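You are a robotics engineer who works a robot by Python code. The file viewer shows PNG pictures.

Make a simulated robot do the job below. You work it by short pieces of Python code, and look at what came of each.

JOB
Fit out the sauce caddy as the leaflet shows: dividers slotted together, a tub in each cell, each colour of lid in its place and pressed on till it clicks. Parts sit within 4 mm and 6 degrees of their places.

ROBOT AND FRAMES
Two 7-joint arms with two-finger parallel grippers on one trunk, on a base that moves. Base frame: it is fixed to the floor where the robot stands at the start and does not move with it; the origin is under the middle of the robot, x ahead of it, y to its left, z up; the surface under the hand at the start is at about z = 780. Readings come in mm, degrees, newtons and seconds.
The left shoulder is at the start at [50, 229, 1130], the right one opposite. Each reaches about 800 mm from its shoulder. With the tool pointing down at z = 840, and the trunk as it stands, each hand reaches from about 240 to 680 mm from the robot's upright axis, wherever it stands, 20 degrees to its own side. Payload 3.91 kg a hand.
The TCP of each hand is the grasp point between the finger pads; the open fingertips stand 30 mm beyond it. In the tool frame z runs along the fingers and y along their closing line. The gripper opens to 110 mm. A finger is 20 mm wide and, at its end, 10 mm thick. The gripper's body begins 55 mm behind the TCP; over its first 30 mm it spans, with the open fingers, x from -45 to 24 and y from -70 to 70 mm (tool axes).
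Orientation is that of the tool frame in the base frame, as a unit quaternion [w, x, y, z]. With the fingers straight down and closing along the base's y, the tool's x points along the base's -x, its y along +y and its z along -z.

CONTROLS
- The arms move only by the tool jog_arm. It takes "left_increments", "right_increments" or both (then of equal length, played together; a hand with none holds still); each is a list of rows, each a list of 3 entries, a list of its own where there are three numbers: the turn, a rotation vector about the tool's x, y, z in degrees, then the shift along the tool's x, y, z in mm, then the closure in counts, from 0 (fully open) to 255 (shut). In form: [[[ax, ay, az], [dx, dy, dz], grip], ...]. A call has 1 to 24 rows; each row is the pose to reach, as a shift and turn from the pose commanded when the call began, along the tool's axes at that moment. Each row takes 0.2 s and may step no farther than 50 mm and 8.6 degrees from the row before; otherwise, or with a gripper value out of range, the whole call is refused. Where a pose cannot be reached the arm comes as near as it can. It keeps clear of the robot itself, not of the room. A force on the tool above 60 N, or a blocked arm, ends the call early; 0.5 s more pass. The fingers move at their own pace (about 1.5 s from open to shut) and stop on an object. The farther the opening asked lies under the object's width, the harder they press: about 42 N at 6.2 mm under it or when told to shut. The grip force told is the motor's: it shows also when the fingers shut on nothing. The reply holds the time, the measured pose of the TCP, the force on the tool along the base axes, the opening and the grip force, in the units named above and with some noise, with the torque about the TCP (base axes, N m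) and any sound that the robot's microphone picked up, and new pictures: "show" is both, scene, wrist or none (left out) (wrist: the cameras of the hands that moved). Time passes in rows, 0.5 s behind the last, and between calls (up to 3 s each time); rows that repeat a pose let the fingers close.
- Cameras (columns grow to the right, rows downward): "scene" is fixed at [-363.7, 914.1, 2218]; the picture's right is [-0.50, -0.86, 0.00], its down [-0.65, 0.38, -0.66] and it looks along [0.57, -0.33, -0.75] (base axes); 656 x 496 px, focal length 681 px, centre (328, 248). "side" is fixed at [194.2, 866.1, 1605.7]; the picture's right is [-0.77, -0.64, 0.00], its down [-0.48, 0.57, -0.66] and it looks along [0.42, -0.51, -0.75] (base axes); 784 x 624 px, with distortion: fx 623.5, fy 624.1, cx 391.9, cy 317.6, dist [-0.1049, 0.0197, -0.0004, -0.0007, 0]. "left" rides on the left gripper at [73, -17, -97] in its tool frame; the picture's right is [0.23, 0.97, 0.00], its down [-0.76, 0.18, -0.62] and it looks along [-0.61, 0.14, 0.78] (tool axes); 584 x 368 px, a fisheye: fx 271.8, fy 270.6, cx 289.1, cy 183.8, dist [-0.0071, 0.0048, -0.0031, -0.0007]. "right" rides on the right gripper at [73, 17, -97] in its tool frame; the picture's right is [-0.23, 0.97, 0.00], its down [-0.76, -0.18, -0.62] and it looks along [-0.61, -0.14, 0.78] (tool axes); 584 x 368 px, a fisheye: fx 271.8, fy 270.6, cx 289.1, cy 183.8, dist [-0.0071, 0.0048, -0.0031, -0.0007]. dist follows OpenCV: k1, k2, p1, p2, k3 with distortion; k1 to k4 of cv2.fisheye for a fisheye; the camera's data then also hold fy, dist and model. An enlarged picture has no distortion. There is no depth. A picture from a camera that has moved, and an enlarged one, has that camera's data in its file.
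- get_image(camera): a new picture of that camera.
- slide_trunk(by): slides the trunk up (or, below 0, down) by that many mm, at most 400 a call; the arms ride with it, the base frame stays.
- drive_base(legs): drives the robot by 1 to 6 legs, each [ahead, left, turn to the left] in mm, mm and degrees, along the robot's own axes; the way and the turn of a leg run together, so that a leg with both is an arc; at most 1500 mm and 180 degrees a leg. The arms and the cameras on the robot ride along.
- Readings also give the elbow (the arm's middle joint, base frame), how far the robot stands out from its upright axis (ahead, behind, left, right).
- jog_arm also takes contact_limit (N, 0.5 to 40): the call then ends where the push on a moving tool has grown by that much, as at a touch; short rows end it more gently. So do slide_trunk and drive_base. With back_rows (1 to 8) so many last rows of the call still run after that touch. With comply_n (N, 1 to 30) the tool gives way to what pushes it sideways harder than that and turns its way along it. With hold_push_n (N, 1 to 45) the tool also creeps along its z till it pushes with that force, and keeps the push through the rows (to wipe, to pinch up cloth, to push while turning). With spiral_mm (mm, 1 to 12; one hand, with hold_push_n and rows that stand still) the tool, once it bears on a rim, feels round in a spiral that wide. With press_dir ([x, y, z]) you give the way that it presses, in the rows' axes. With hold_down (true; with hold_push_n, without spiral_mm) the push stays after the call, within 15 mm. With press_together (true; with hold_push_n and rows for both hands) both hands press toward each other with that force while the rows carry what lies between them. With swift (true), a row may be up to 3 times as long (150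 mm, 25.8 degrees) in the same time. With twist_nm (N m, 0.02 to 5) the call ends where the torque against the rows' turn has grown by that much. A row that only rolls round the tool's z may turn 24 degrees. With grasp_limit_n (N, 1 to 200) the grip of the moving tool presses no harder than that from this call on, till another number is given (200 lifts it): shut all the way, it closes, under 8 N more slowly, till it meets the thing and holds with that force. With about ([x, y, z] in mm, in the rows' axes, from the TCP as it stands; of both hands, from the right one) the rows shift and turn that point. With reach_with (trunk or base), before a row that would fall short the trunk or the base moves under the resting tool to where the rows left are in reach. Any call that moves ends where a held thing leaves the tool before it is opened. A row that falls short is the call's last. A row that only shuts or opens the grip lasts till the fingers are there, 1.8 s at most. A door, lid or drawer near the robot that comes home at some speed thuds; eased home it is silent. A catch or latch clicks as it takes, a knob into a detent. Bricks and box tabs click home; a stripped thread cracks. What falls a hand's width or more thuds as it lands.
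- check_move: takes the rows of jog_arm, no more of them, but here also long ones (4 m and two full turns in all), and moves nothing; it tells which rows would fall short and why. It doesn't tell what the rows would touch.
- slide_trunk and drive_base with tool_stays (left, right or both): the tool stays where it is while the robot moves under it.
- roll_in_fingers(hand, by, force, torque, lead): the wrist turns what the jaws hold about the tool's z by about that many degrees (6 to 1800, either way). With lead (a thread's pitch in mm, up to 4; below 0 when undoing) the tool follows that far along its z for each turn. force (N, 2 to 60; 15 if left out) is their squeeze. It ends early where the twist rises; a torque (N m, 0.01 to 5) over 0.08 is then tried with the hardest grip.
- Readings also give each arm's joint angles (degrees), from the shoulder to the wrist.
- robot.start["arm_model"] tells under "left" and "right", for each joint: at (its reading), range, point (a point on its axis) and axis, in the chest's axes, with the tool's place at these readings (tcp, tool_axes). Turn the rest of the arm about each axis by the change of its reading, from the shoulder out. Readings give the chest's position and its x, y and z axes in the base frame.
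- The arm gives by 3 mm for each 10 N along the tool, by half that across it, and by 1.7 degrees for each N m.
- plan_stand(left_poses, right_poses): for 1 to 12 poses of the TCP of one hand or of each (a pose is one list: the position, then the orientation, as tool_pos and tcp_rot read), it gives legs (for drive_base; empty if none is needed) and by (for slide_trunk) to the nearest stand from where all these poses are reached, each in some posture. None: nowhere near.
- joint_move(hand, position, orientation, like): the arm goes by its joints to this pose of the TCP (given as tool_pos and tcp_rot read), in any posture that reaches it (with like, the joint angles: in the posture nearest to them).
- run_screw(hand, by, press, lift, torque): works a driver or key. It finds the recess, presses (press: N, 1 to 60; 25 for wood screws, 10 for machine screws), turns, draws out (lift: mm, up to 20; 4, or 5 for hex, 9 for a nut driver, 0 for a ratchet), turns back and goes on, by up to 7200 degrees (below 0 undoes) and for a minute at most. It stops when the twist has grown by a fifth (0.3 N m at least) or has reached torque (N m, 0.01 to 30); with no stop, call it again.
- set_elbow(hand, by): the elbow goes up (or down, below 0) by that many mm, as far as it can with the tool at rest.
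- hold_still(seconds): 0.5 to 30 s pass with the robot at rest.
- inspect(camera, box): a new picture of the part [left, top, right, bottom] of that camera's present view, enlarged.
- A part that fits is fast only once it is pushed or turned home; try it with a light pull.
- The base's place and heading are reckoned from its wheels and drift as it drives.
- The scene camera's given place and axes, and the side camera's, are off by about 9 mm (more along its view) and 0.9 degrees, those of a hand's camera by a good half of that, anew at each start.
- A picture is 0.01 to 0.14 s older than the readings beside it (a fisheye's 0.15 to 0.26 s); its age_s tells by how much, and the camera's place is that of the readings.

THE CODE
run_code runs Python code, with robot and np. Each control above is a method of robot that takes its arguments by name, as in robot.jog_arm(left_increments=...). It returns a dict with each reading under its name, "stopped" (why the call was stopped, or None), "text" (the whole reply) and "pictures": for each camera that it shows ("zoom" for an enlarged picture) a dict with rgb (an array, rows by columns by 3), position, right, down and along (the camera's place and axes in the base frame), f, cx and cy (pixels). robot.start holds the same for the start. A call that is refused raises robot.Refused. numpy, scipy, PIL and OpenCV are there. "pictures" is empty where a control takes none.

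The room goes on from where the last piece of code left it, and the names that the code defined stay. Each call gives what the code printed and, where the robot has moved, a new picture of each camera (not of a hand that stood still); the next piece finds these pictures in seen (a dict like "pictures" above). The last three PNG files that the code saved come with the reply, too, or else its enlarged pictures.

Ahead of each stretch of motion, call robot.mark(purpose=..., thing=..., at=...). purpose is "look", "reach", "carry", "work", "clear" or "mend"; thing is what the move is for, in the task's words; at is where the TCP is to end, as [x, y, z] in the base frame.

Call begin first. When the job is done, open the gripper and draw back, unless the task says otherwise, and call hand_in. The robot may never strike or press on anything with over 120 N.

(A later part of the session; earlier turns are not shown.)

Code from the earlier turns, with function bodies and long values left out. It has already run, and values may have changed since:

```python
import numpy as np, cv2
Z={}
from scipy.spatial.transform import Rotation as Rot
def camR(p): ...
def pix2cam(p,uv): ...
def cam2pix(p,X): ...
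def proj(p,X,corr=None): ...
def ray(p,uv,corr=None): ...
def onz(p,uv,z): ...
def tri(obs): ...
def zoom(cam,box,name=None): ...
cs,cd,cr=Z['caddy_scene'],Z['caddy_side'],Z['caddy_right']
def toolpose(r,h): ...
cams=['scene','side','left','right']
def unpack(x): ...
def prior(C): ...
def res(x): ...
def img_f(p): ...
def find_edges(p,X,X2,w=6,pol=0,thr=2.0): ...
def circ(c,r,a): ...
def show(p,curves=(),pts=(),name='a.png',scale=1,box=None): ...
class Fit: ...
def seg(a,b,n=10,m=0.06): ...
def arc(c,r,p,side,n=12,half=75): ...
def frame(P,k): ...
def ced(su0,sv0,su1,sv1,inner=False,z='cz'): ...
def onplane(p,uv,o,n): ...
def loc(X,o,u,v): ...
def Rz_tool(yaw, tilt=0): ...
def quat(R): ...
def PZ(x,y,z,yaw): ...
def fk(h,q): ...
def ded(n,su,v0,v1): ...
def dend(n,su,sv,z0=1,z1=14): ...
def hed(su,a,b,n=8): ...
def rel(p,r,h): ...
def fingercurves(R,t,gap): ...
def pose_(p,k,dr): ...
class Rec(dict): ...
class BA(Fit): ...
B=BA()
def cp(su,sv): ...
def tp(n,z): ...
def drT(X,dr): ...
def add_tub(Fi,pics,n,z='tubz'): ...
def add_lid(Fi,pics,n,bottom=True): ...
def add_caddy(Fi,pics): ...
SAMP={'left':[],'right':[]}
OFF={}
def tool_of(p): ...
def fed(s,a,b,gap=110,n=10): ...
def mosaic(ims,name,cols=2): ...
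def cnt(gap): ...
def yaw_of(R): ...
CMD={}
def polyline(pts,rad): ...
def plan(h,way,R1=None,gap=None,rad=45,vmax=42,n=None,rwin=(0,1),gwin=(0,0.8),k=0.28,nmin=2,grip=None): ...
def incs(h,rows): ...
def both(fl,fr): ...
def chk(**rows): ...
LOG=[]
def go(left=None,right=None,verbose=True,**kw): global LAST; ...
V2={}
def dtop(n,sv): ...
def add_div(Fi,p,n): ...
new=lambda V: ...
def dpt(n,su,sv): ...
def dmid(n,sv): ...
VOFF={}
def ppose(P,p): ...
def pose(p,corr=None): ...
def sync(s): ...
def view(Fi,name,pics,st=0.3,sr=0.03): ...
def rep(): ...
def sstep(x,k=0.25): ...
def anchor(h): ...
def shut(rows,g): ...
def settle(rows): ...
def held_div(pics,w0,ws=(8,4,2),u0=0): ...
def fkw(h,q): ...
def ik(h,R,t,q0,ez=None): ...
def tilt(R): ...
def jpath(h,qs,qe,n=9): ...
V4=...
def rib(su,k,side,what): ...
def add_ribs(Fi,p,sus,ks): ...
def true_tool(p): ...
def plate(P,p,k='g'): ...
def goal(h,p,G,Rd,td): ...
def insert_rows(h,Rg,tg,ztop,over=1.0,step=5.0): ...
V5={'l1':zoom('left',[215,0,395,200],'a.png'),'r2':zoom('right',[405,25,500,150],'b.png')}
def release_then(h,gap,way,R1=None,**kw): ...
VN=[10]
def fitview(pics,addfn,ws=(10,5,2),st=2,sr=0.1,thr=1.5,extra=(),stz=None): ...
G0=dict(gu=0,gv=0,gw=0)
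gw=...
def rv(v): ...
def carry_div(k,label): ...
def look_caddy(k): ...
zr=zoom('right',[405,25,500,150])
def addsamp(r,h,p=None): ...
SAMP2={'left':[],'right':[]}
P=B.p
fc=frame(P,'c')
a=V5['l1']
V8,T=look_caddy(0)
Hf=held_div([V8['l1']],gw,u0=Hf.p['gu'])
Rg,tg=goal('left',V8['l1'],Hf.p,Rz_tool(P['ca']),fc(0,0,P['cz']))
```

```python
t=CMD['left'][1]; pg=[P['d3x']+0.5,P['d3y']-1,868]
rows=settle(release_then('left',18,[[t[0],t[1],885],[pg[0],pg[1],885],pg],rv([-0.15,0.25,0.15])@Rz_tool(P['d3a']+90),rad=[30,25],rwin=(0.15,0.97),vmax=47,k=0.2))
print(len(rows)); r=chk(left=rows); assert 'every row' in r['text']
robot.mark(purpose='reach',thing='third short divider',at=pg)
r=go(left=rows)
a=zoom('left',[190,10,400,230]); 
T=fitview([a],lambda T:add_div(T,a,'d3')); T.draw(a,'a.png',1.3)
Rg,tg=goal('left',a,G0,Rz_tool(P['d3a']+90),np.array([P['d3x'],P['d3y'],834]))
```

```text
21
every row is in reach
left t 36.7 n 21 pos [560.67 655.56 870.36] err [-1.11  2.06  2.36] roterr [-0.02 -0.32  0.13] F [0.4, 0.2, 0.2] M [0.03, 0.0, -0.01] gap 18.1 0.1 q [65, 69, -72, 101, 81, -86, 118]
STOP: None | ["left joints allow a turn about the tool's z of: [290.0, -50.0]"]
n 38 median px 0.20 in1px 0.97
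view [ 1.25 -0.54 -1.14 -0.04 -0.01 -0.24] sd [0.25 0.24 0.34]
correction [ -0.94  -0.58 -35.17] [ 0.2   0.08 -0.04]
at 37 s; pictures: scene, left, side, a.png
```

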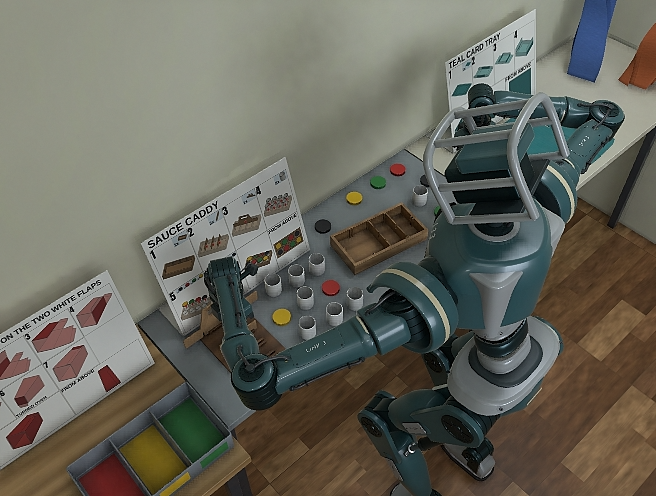

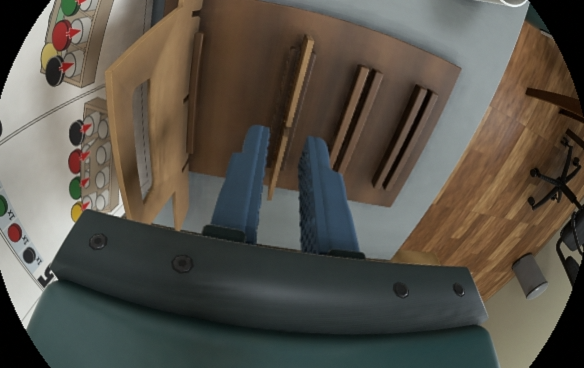

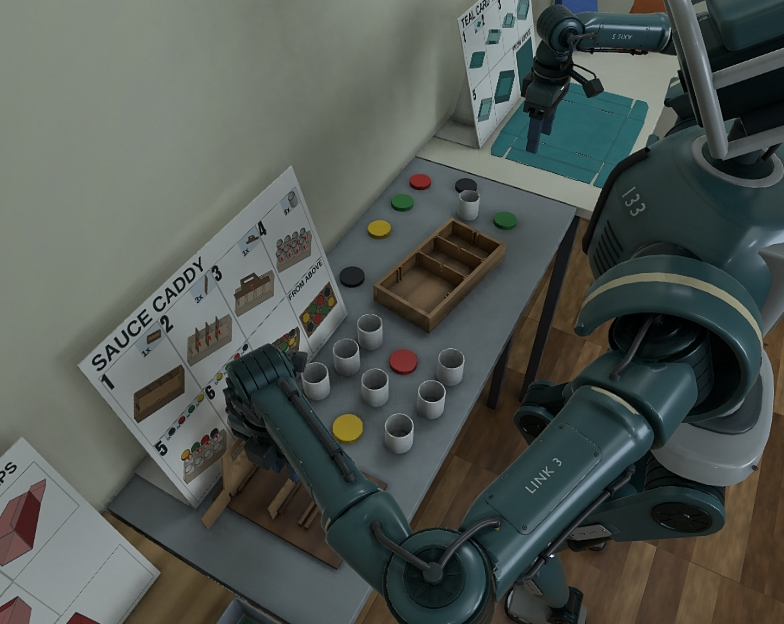

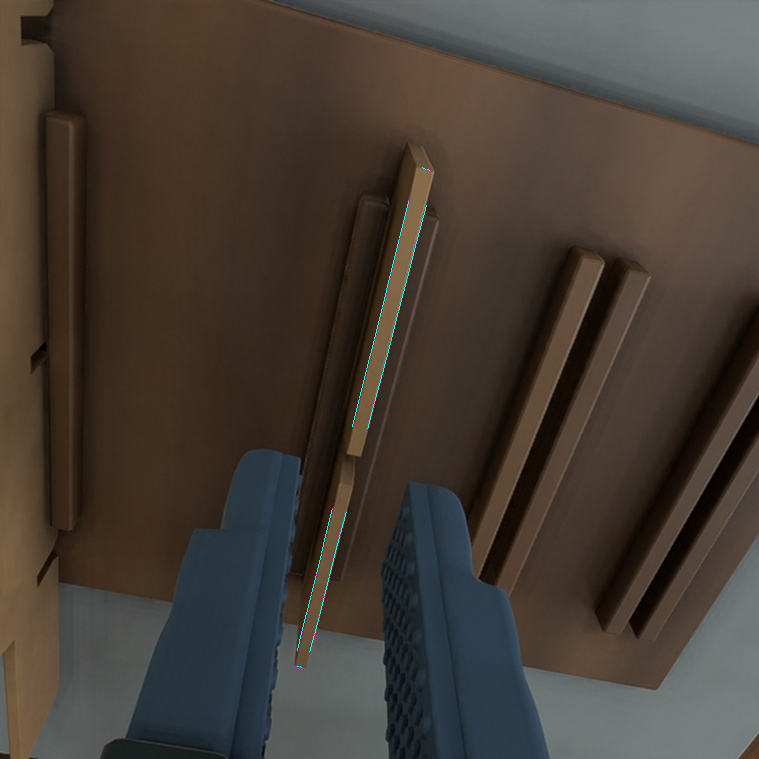

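```python
tg[0]+=0.3
robot.mark(purpose='reach',thing='third short divider',at=[float(v) for v in tg])
r=go(left=shut(plan('left',[tg],Rg,gap=12,n=4,k=0.4),255))
a=zoom('left',[200,10,400,230]); gw=tool_of(a)[1][2]-0.5-P['dz']; Hf=held_div([a],gw); Hf.draw(a,'b.png',1)
assert 1<r['left_finger_gap']<3.5
r=carry_div(1,'third short divider')
V8,T=look_caddy(1); Hf=held_div([V8['l1']],gw,u0=Hf.p['gu'])
print('now true',true_tool(V8['l1'])[1],'read',tool_of(V8['l1'])[1],'cmd',CMD['left'][1],'slot',fc(0,57.15,0))
Rg,tg=goal('left',V8['l1'],Hf.p,Rz_tool(P['ca']),fc(0,57.15,P['cz']))
```

```text
left t 38.3 n 5 pos [560.44 653.12 832.92] err [-0.7   0.2   0.09] roterr [-0.2   0.   -0.22] F [0.0, 0.5, 0.3] M [0.05, 0.0, 0.01] gap 2.3 42.1 q [61, 68, -74, 99, 78, -82, 117]
STOP: None | ["left joints allow a turn about the tool's z of: [290.0, -50.0]"]
n 36 median px 0.15 in1px 1.00
{'gu': (-1.63, 0.1), 'gv': (0.07, 0.1), 'gw': (11.39, 0.3), 'gr': (-0.09, 0.27), 'gp': (0.38, 0.45), 'gq': (-0.05, 0.16)}
21 [[561.0, 653.0, 834.0], [561.0, 653.0, 843.0], [561.0, 653.0, 863.0], [562.0, 649.0, 892.0], [568.0, 623.0, 908.0], [575.0, 591.0, 908.0]] [102, 102, 102, 102, 101, 97, 90, 81, 73, 65, 56, 48, 40, 32, 23, 15, 7, 2, 1, 1, 1]
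every row is in reach
left t 42.6 n 21 pos [656.97 234.81 872.92] err [-0.4   0.82  0.92] roterr [-0.12 -0.41  0.07] F [0.0, 0.1, 0.4] M [-0.02, 0.02, 0.03] gap 2.2 42.1 q [76, 5, -86, 87, 76, -92, 67]
STOP: None | ["left joints allow a turn about the tool's z of: [240.0, -110.0]"]
n 142 median px 0.32 in1px 0.80
view [ 0.42 -0.86  0.07  0.04 -0.09 -0.  ] sd [0.13 0.29 0.13]
n 195 median px 0.21 in1px 0.92
[ 0.34 -1.18  0.22  0.1  -0.07  0.06]
n 31 median px 0.12 in1px 0.87
{'gu': (-1.6, 0.11), 'gv': (0.1, 0.11), 'gw': (11.37, 0.3), 'gr': (-0.08, 0.27), 'gp': (0.15, 0.54), 'gq': (-0.06, 0.19)}
now true [657.4  233.87 873.25] read [656.97 234.81 872.92] cmd [657.37 233.99 872.  ] slot [657.86 235.54   0.  ]
correction [ -1.16   1.55 -43.07] [-0.06 -0.12 -0.19]
at 43 s; pictures: scene, left, side, b.png, a.png
```

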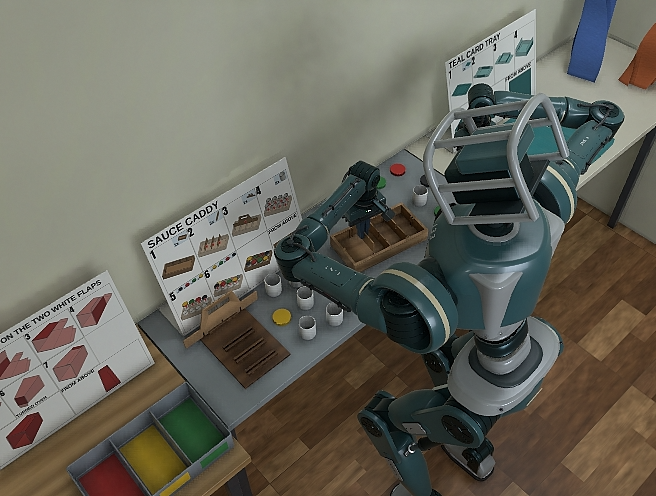

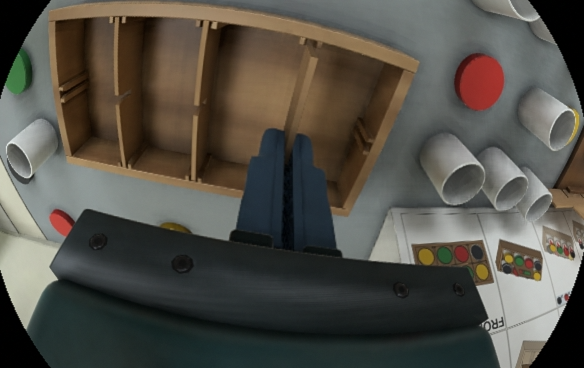

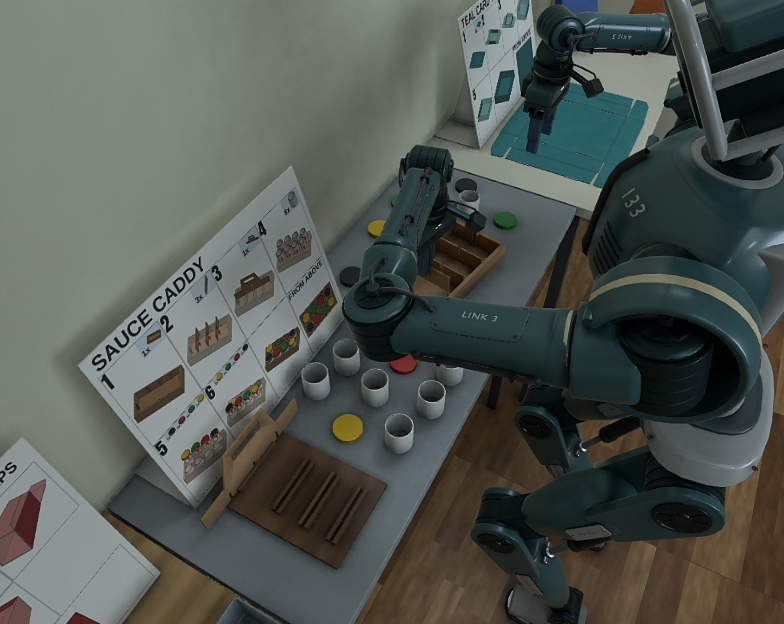

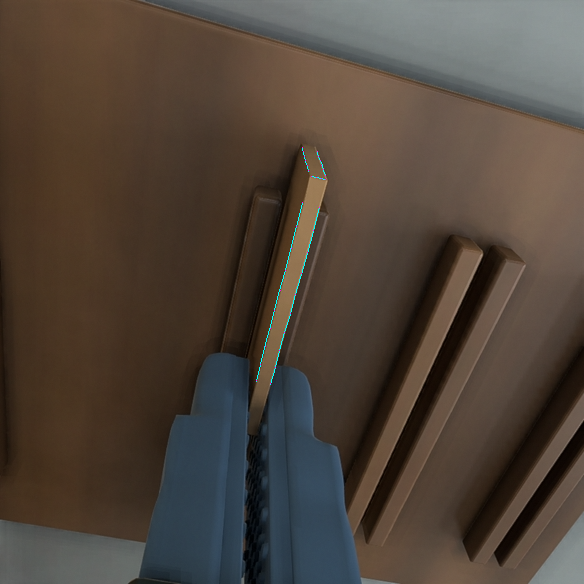

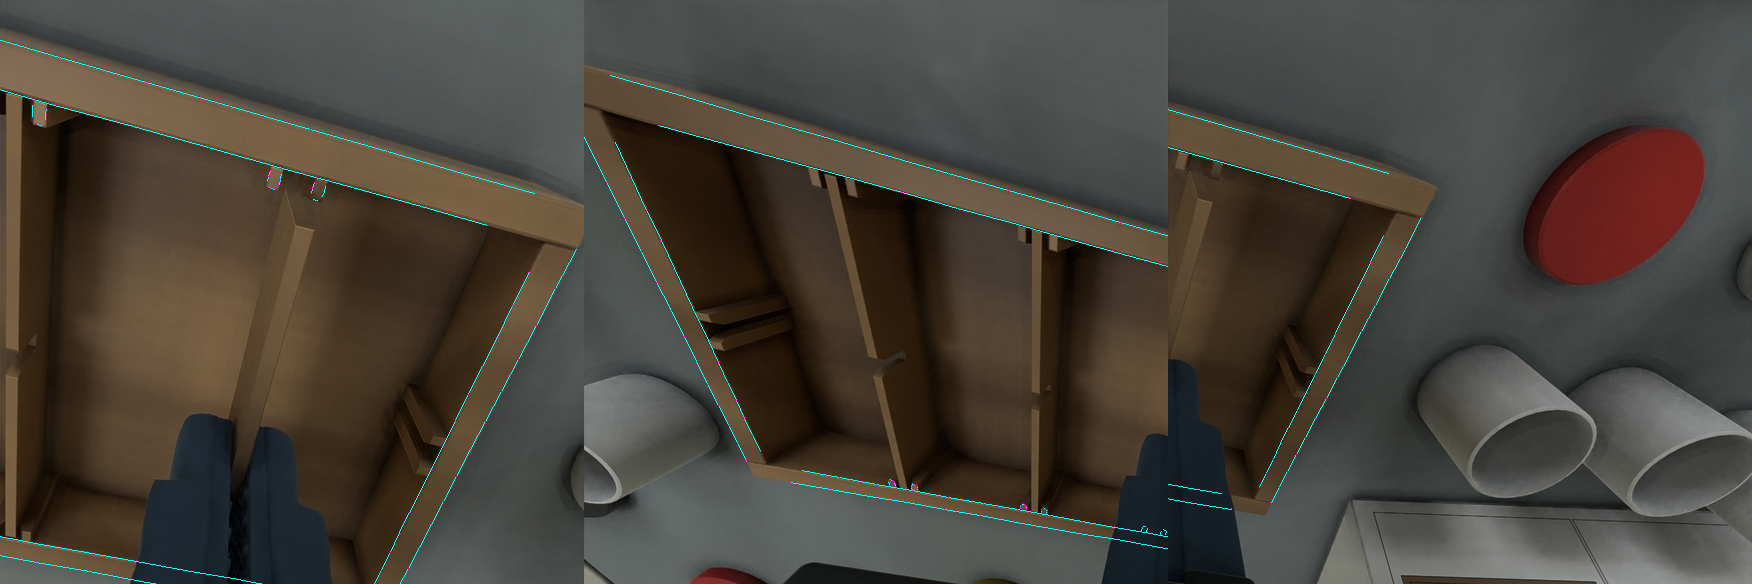

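```python
tg[1]-=0.1; tg[0]+=0.2
robot.mark(purpose='carry',thing='third short divider',at=[float(v) for v in tg])
r=go(left=insert_rows('left',Rg,tg,tg[2]+38,over=0.0),contact_limit=8)
V9={'l1':zoom('left',[215,0,395,200],'a.png'),'r2':zoom('right',[450,40,560,150],'b.png')}
```

```text
left t 44.9 n 10 pos [655.19 235.69 831.22] err [-1.22  0.25  2.3 ] roterr [-0.04 -0.29 -0.1 ] F [-0.1, 0.4, 3.7] M [-0.02, 0.03, 0.08] gap 2.2 42.2 q [72, 5, -88, 85, 72, -88, 66]
STOP: None | ["left joints allow a turn about the tool's z of: [240.0, -110.0]"]
at 45 s; pictures: scene, left, side, a.png, b.png
```

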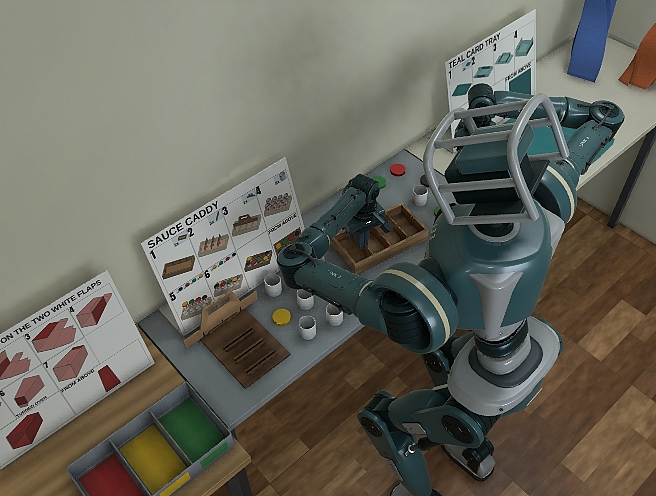

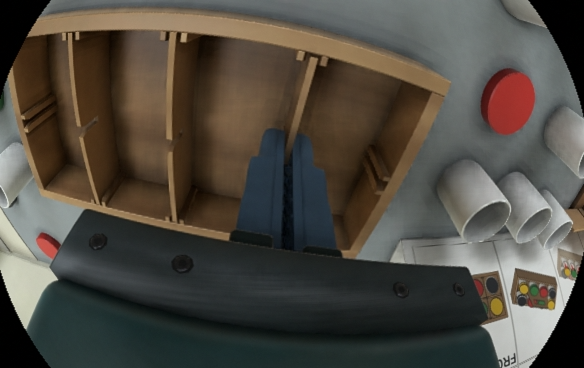

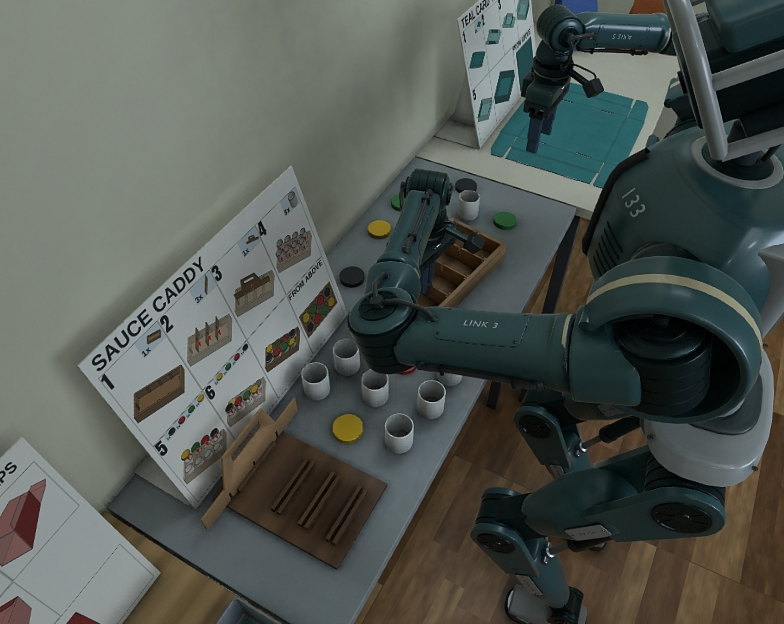

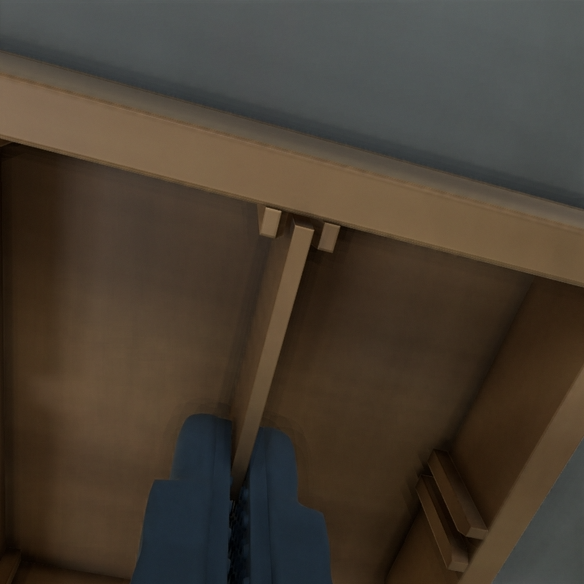

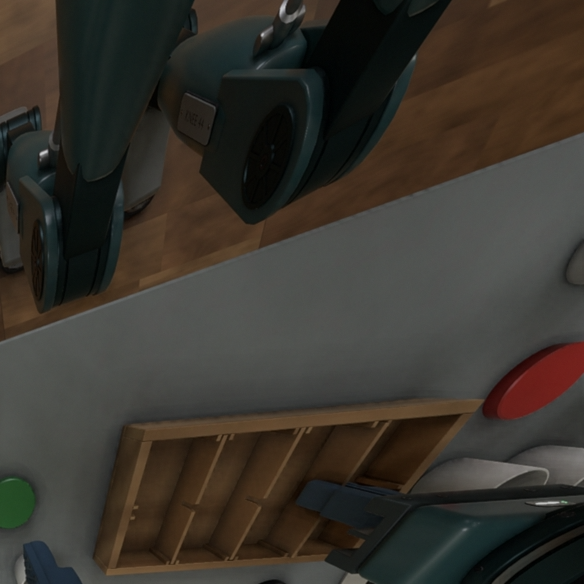

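```python
p=dict(seen['left'],cam='left'); Rt,tt=tool_of(p)
print('rail ends in tool',[(Rt.T@(onplane(p,[uv],tt+Rt@[24,0,0],Rt[:,0])[0]-tt)).round(0) for uv in [(85,209),(466,266),(52,272),(487,317)]])
t=CMD['left'][1]; pg=[P['hx'],P['hy'],928]
rows=settle(release_then('left',18,[[t[0],t[1],942],[pg[0],pg[1],942],pg],rv([0,0.2,0.1])@Rz_tool(P['ha']+90),rad=[65,25],rwin=(0.15,0.97),vmax=45,k=0.25))
print(len(rows),np.array([r_[1] for r_ in rows]).round().tolist()); r=chk(left=rows); assert 'every row' in r['text']
robot.mark(purpose='reach',thing='long divider with the handle',at=pg)
r=go(left=rows)
a=zoom('left',[190,0,400,230],'a.png'); sd=zoom('side',[360,205,520,345],'b.png')
```

```text
rail ends in tool [array([ 24., -54., -56.]), array([ 24.,  53., -56.]), array([ 24., -53., -75.]), array([ 24.,  53., -74.])]
21 [[656.0, 235.0, 829.0], [656.0, 235.0, 830.0], [656.0, 235.0, 839.0], [656.0, 235.0, 859.0], [656.0, 236.0, 890.0], [656.0, 249.0, 923.0], [654.0, 282.0, 940.0], [651.0, 319.0, 942.0], [649.0, 356.0, 942.0], [647.0, 393.0, 942.0], [645.0, 430.0, 942.0], [642.0, 467.0, 942.0], [640.0, 504.0, 942.0], [638.0, 541.0, 942.0], [636.0, 578.0, 942.0], [633.0, 615.0, 942.0], [631.0, 646.0, 942.0], [630.0, 665.0, 937.0], [630.0, 668.0, 929.0], [630.0, 668.0, 928.0], [630.0, 668.0, 928.0]]
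every row is in reach
left t 49.5 n 21 pos [630.18 670.58 927.38] err [ 0.17  2.21 -0.62] roterr [ 0.02 -0.27  0.24] F [0.1, -0.1, 0.0] M [-0.01, 0.02, 0.02] gap 18.2 0.1 q [75, 58, -71, 85, 82, -96, 112]
STOP: None | ["left joints allow a turn about the tool's z of: [280.0, -60.0]"]
at 50 s; pictures: scene, left, side, a.png, b.png
```

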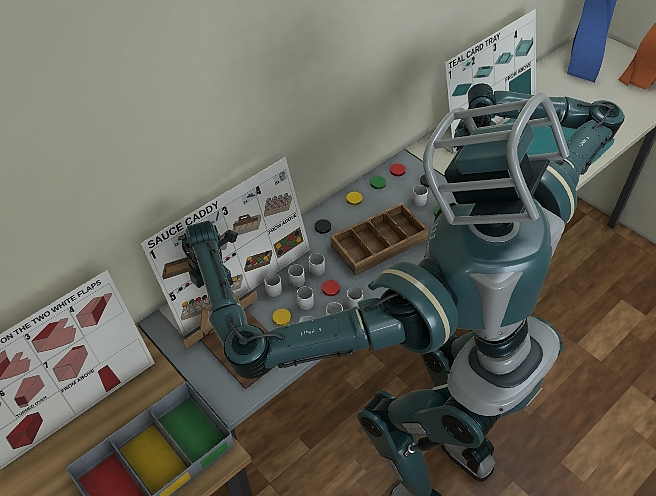

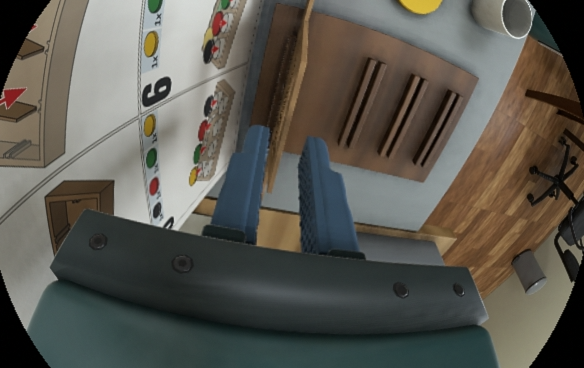

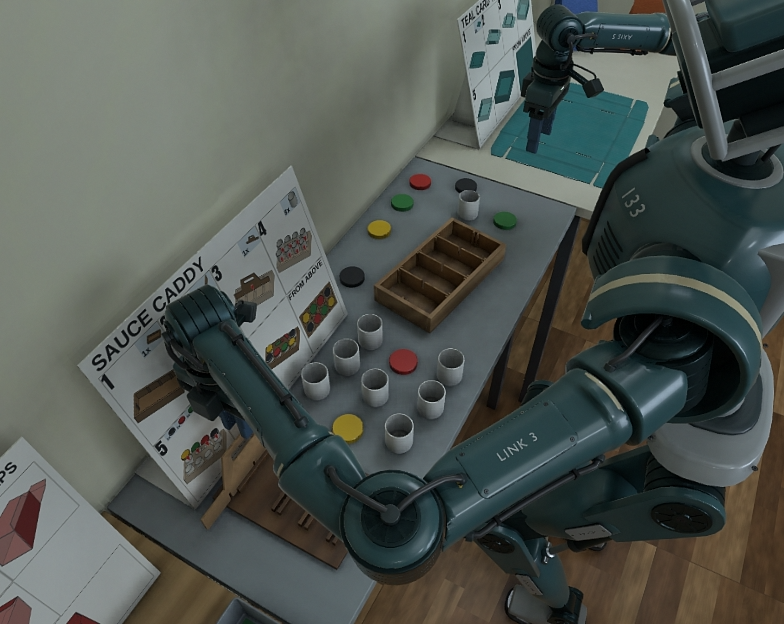

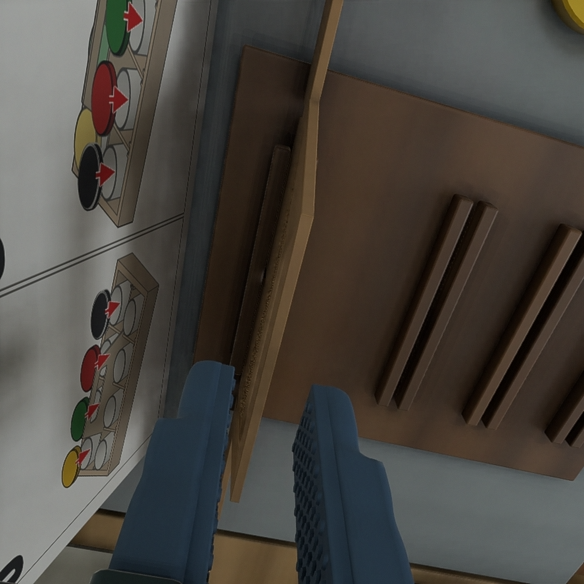

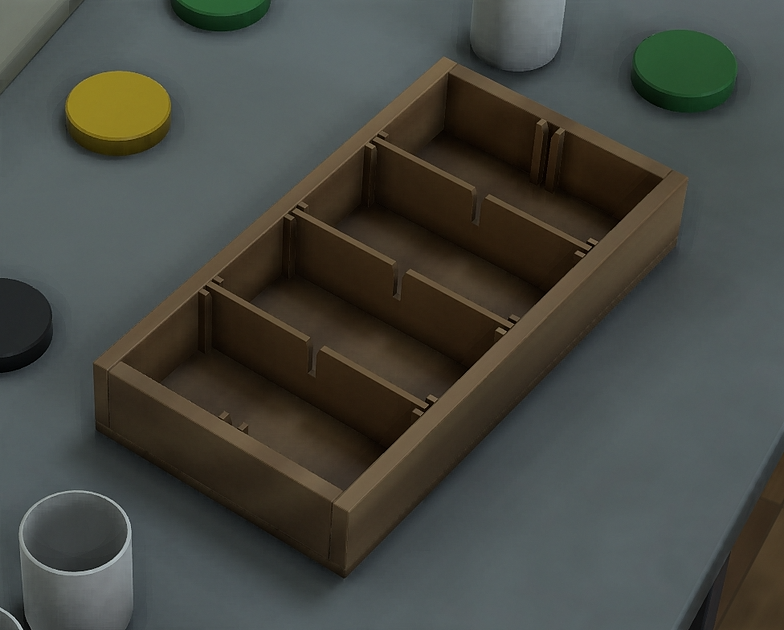

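```python
P=dict(B.p)
def scene_fit(addfn,free,ws=(5,2),thr=1.5):
    T=BA(); T.p={k:v for k,v in P.items() if '_' not in k and k[:-1] not in cams and not k.startswith('dr')}; T.mu=dict(T.p); T.sig={k:0 for k in T.p}
    for k,s in free.items(): T.sig[k]=s
    addfn(T); T.run(ws,thr=thr); return T
def fitview(pics,addfn,ws=(10,5,2),st=2,sr=0.1,thr=1.5,extra=(),stz=None):
    VN[0]+=1; name=f'w{VN[0]}'; T=BA(); T.p={k:v for k,v in P.items() if '_' not in k and k[:-1] not in cams and not k.startswith('dr')}; T.mu=dict(T.p); T.sig={k:0 for k in T.p}
    view(T,name,pics,st,sr)
    if stz: T.sig[name+'_2']=stz
    for n,v,s in extra: T.par(n,v,s)
    addfn(T); T.run(ws,thr=thr); print('view',VOFF[name],'sd',np.array([T.sd[f'{name}_{i}'] for i in range(3)]))
    return T
def caddy_side(p):
    T=scene_fit(lambda T:add_caddy(T,[p]),dict(cx=5,cy=5,ca=2)); return np.array([T.p[k] for k in('cx','cy','ca')])
c_ref=caddy_side(cd); c0=np.array([P[k] for k in('cx','cy','ca')]); print(c_ref-c0)
def upd_caddy(p=None):
    global fc
    p=p or zoom('side',[360,205,520,345]); c=caddy_side(p)-c_ref+c0; print('caddy',c,'moved',c-c0)
    P['cx'],P['cy'],P['ca']=map(float,c); fc=frame(P,'c')
upd_caddy(sd)
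def add_handle(T,p):
    for su in (1,-1):
        T.edge([p],hed(su,lambda P:(P['ht'],P['hz']),lambda P:(-P['ht'],P['hz']),14))
        T.edge([p],hed(su,lambda P:(-P['hb'],P['dz']),lambda P:(-P['hl']/2,P['dz'])))
        T.edge([p],hed(su,lambda P:(-P['hb'],P['dz']),lambda P:(-P['ht'],P['hz'])))
    for s in (1,-1): T.edge([p],lambda P,p,s=s:seg(frame(P,'h')(-1.5,s*P['ht'],P['hz']),frame(P,'h')(1.5,s*P['ht'],P['hz']),3,0.25))
T=fitview([a],lambda T:add_handle(T,a),ws=(8,4,2),thr=1.2,stz=0.7); T.draw(a,'a.png',2)
print('true',true_tool(a)[1],'cmd',CMD['left'][1],'handle',P['hx'],P['hy'],P['ha'],P['hz'],P['ht'])
Rg,tg=goal('left',a,G0,Rz_tool(P['ha']+90),np.array([P['hx'],P['hy'],876]))
```

```text
n 112 median px 0.14 in1px 1.00
[0.02 0.01 0.  ]
n 112 median px 0.15 in1px 0.99
caddy [658.29 177.88   1.23] moved [-0.69 -0.52  0.11]
n 57 median px 0.21 in1px 1.00
view [-0.79 -1.37 -0.24 -0.07  0.06 -0.09] sd [0.22 0.23 0.33]
true [629.39 669.14 927.08] cmd [630.   668.38 928.  ] handle 630.0047978035938 668.3764282218397 11.692225159593466 885.228740570252 43.76093105238013
correction [  0.61  -0.76 -51.08] [ 0.06  0.01 -0.25]
at 50 s; pictures: a.png
```

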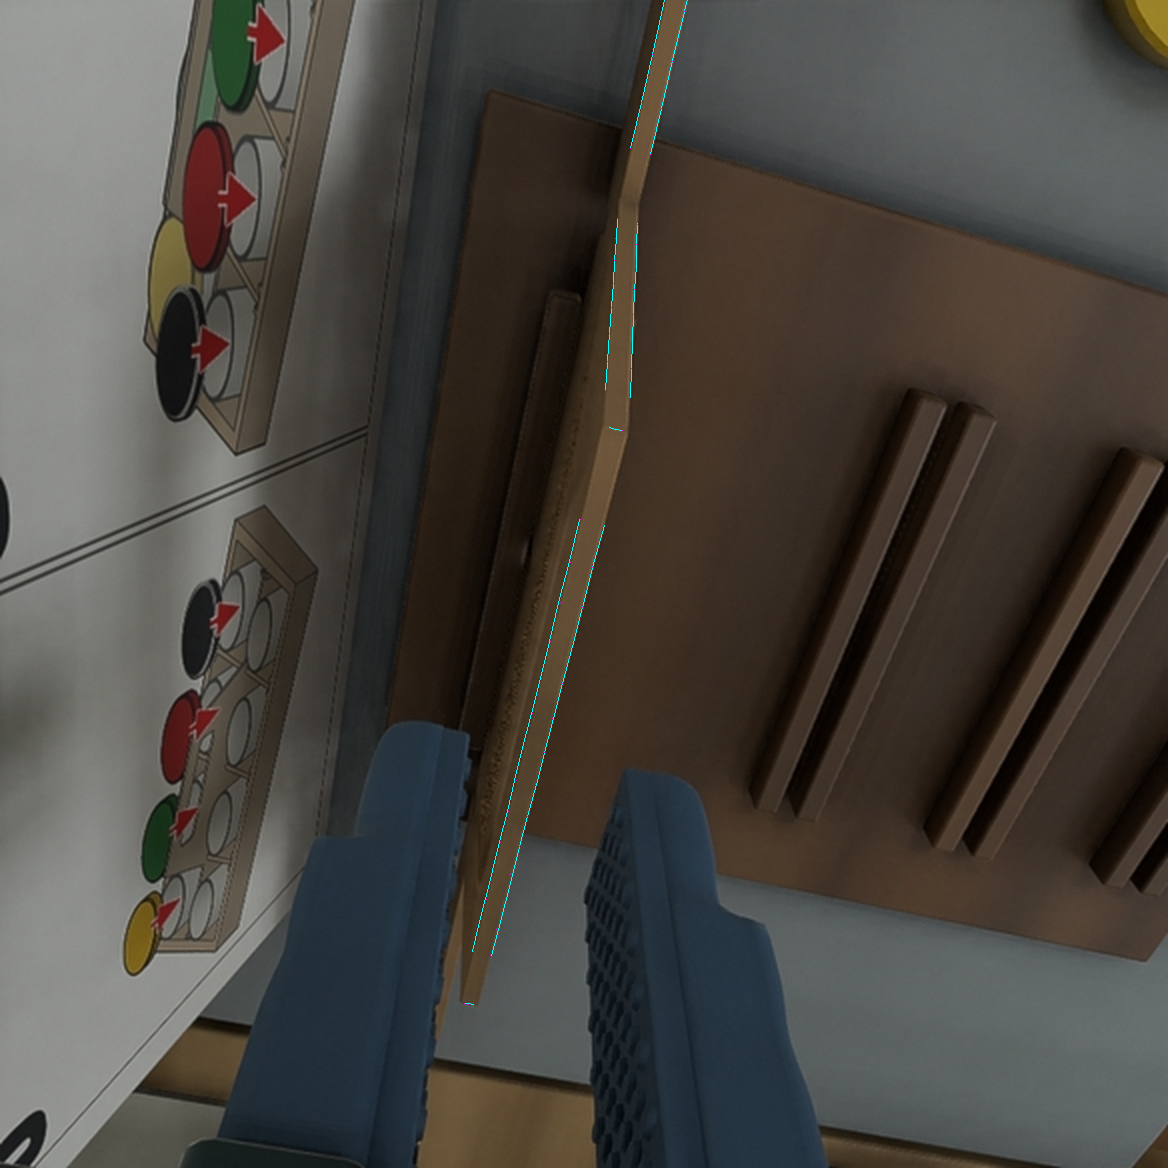

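```python
tg[2]=876; tg[0]-=0.3; tg[1]+=0.3
robot.mark(purpose='reach',thing='long divider with the handle',at=[float(v) for v in tg])
r=go(left=shut(plan('left',[tg],Rg,gap=12,n=4,k=0.4),255))
a=zoom('left',[200,0,400,230]); b=zoom('side',[190,392,320,532],'b.png')
def held_handle(pics,w0,u0=0,ws=(8,4,2),extra=None):
    # origin: middle of the wings' top edge
    Hf=BA()
    for n,v,s in (('gu',u0,3),('gv',0,0.5),('gw',w0,0.4),('gr',0,0.3),('gp',0,1),('gq',0,1)): Hf.par(n,v,s)
    def e(a,b,n=10): return lambda P,p:seg(plate(P,p)(*a),plate(P,p)(*b),n,0.1)
    ht,hb,hh=P['ht'],P['hb'],P['hz']-P['dz']
    for s in (1,-1):
        Hf.edge(pics,e((ht,s*1.5,-hh),(12,s*1.5,-hh))); Hf.edge(pics,e((ht,s*1.5,-hh),(hb,s*1.5,0))); Hf.edge(pics,e((hb,s*1.5,0),(90,s*1.5,0)))
    Hf.edge(pics,e((ht,-1.5,-hh),(ht,1.5,-hh),4)); Hf.edge(pics,e((hb,-1.5,0),(hb,1.5,0),4))
    Hf.run(ws,thr=1.2); Hf.rep(Hf.p); return Hf
gw=tool_of(a)[1][2]-0.5-P['dz']; Hf=held_handle([a],gw); Hf.draw(a,'a.png',2)
```

```text
left t 51.1 n 5 pos [629.36 668.36 877.53] err [-0.96  0.45  1.53] roterr [ 0.14 -0.22 -0.  ] F [-1.0, 0.5, 0.5] M [0.0, 0.01, 0.0] gap 2.3 41.5 q [70, 57, -73, 84, 79, -89, 111]
STOP: None | ["left joints allow a turn about the tool's z of: [280.0, -60.0]"]
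n 62 median px 0.16 in1px 0.97
{'gu': (-0.54, 0.1), 'gv': (0.37, 0.18), 'gw': (56.09, 0.38), 'gr': (-0.03, 0.1), 'gp': (0.42, 0.12), 'gq': (-0.24, 0.14)}
at 51 s; pictures: scene, left, side, b.png, a.png
```

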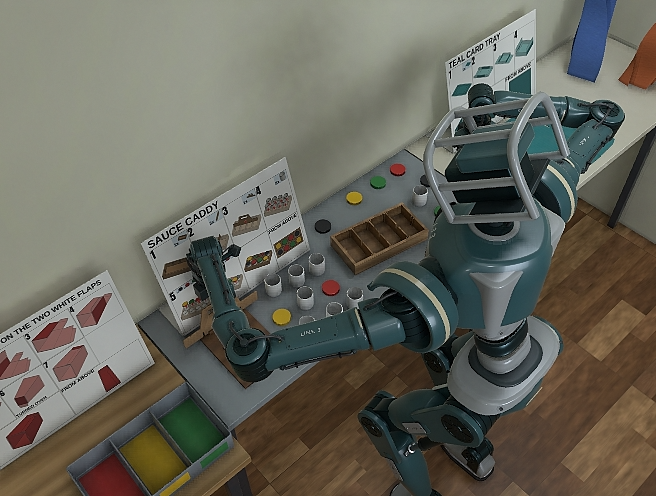

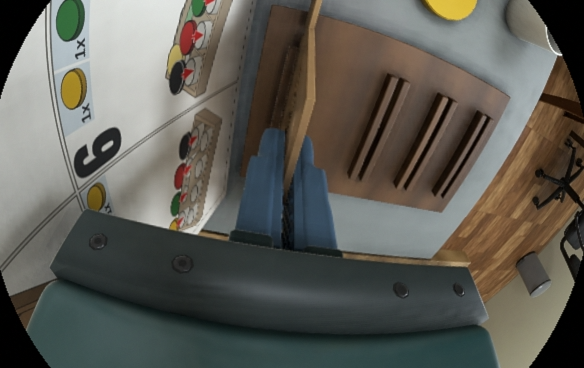

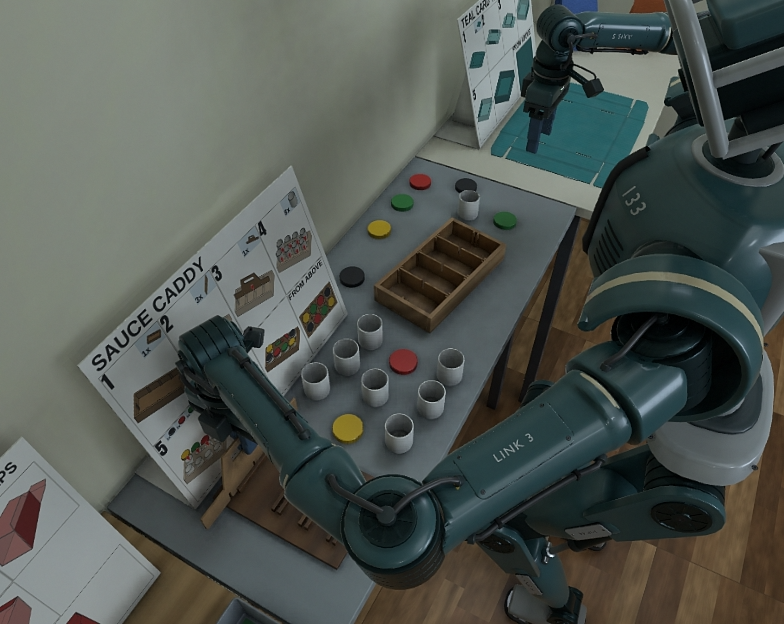

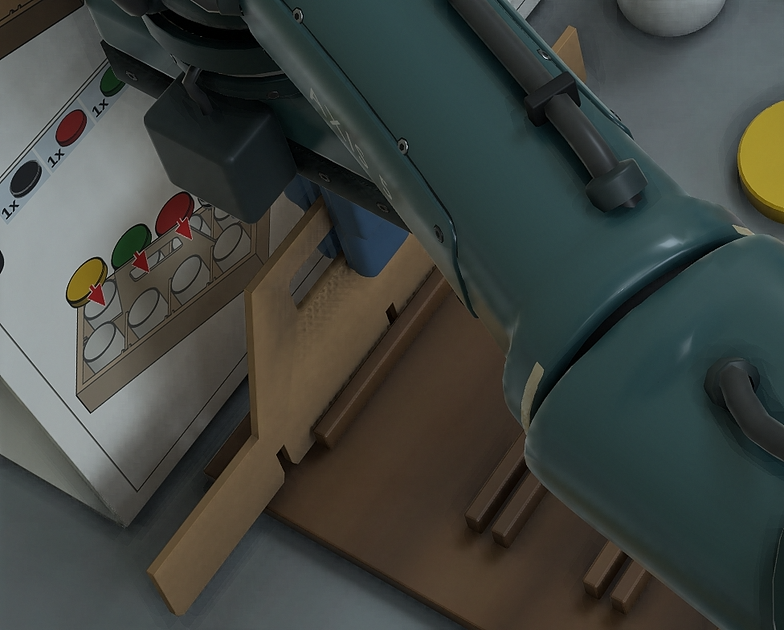

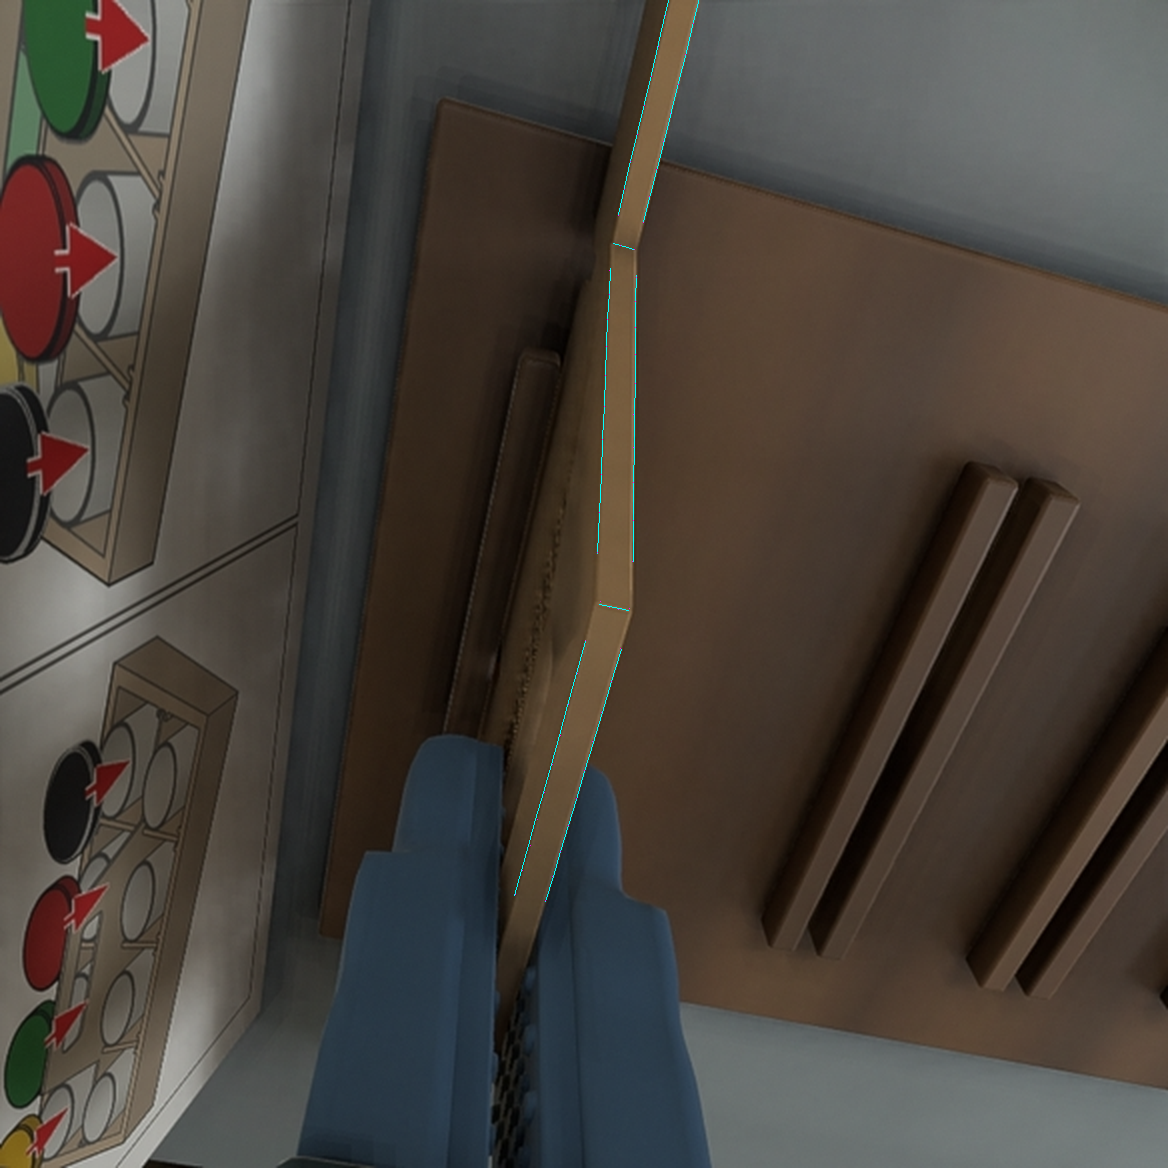

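```python
t=CMD['left'][1]; pre=fc(0,-0.5,P['cz']+8+34+gw)
rows=settle(plan('left',[[t[0],t[1],946],[pre[0],pre[1],946],pre],rv([0,0.25,0])@Rz_tool(P['ca']+90),rad=[26,34],rwin=(0.25,0.9),vmax=42,k=0.25))
print(len(rows),np.array([r_[1] for r_ in rows]).round().tolist()); r=chk(left=rows); assert 'every row' in r['text']
robot.mark(purpose='carry',thing='long divider with the handle',at=[float(v) for v in fc(0,0,P['cz']+gw)])
r=go(left=rows)
VH={'l1':zoom('left',[185,0,405,220],'a.png'),'r1':zoom('right',[405,25,570,150],'b.png'),'s':zoom('side',[360,205,520,345],'c.png')}
```

```text
20 [[630.0, 668.0, 877.0], [630.0, 668.0, 887.0], [630.0, 668.0, 908.0], [631.0, 661.0, 940.0], [633.0, 623.0, 946.0], [635.0, 584.0, 946.0], [637.0, 544.0, 946.0], [640.0, 504.0, 946.0], [642.0, 464.0, 946.0], [644.0, 424.0, 946.0], [646.0, 384.0, 946.0], [649.0, 344.0, 946.0], [651.0, 305.0, 946.0], [653.0, 265.0, 946.0], [656.0, 225.0, 946.0], [657.0, 193.0, 943.0], [658.0, 179.0, 927.0], [658.0, 177.0, 918.0], [658.0, 177.0, 917.0], [658.0, 177.0, 917.0]]
every row is in reach
left t 55.2 n 20 pos [657.53 178.78 917.43] err [-0.77  1.4   0.67] roterr [-0.13 -0.26  0.33] F [-1.4, -1.0, 0.5] M [-0.02, -0.02, 0.0] gap 2.3 41.9 q [78, -4, -81, 81, 77, -97, 160]
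STOP: None | ["left joints allow a turn about the tool's z of: [330.0, -10.0]"]
at 55 s; pictures: scene, left, side, a.png, b.png, c.png
```

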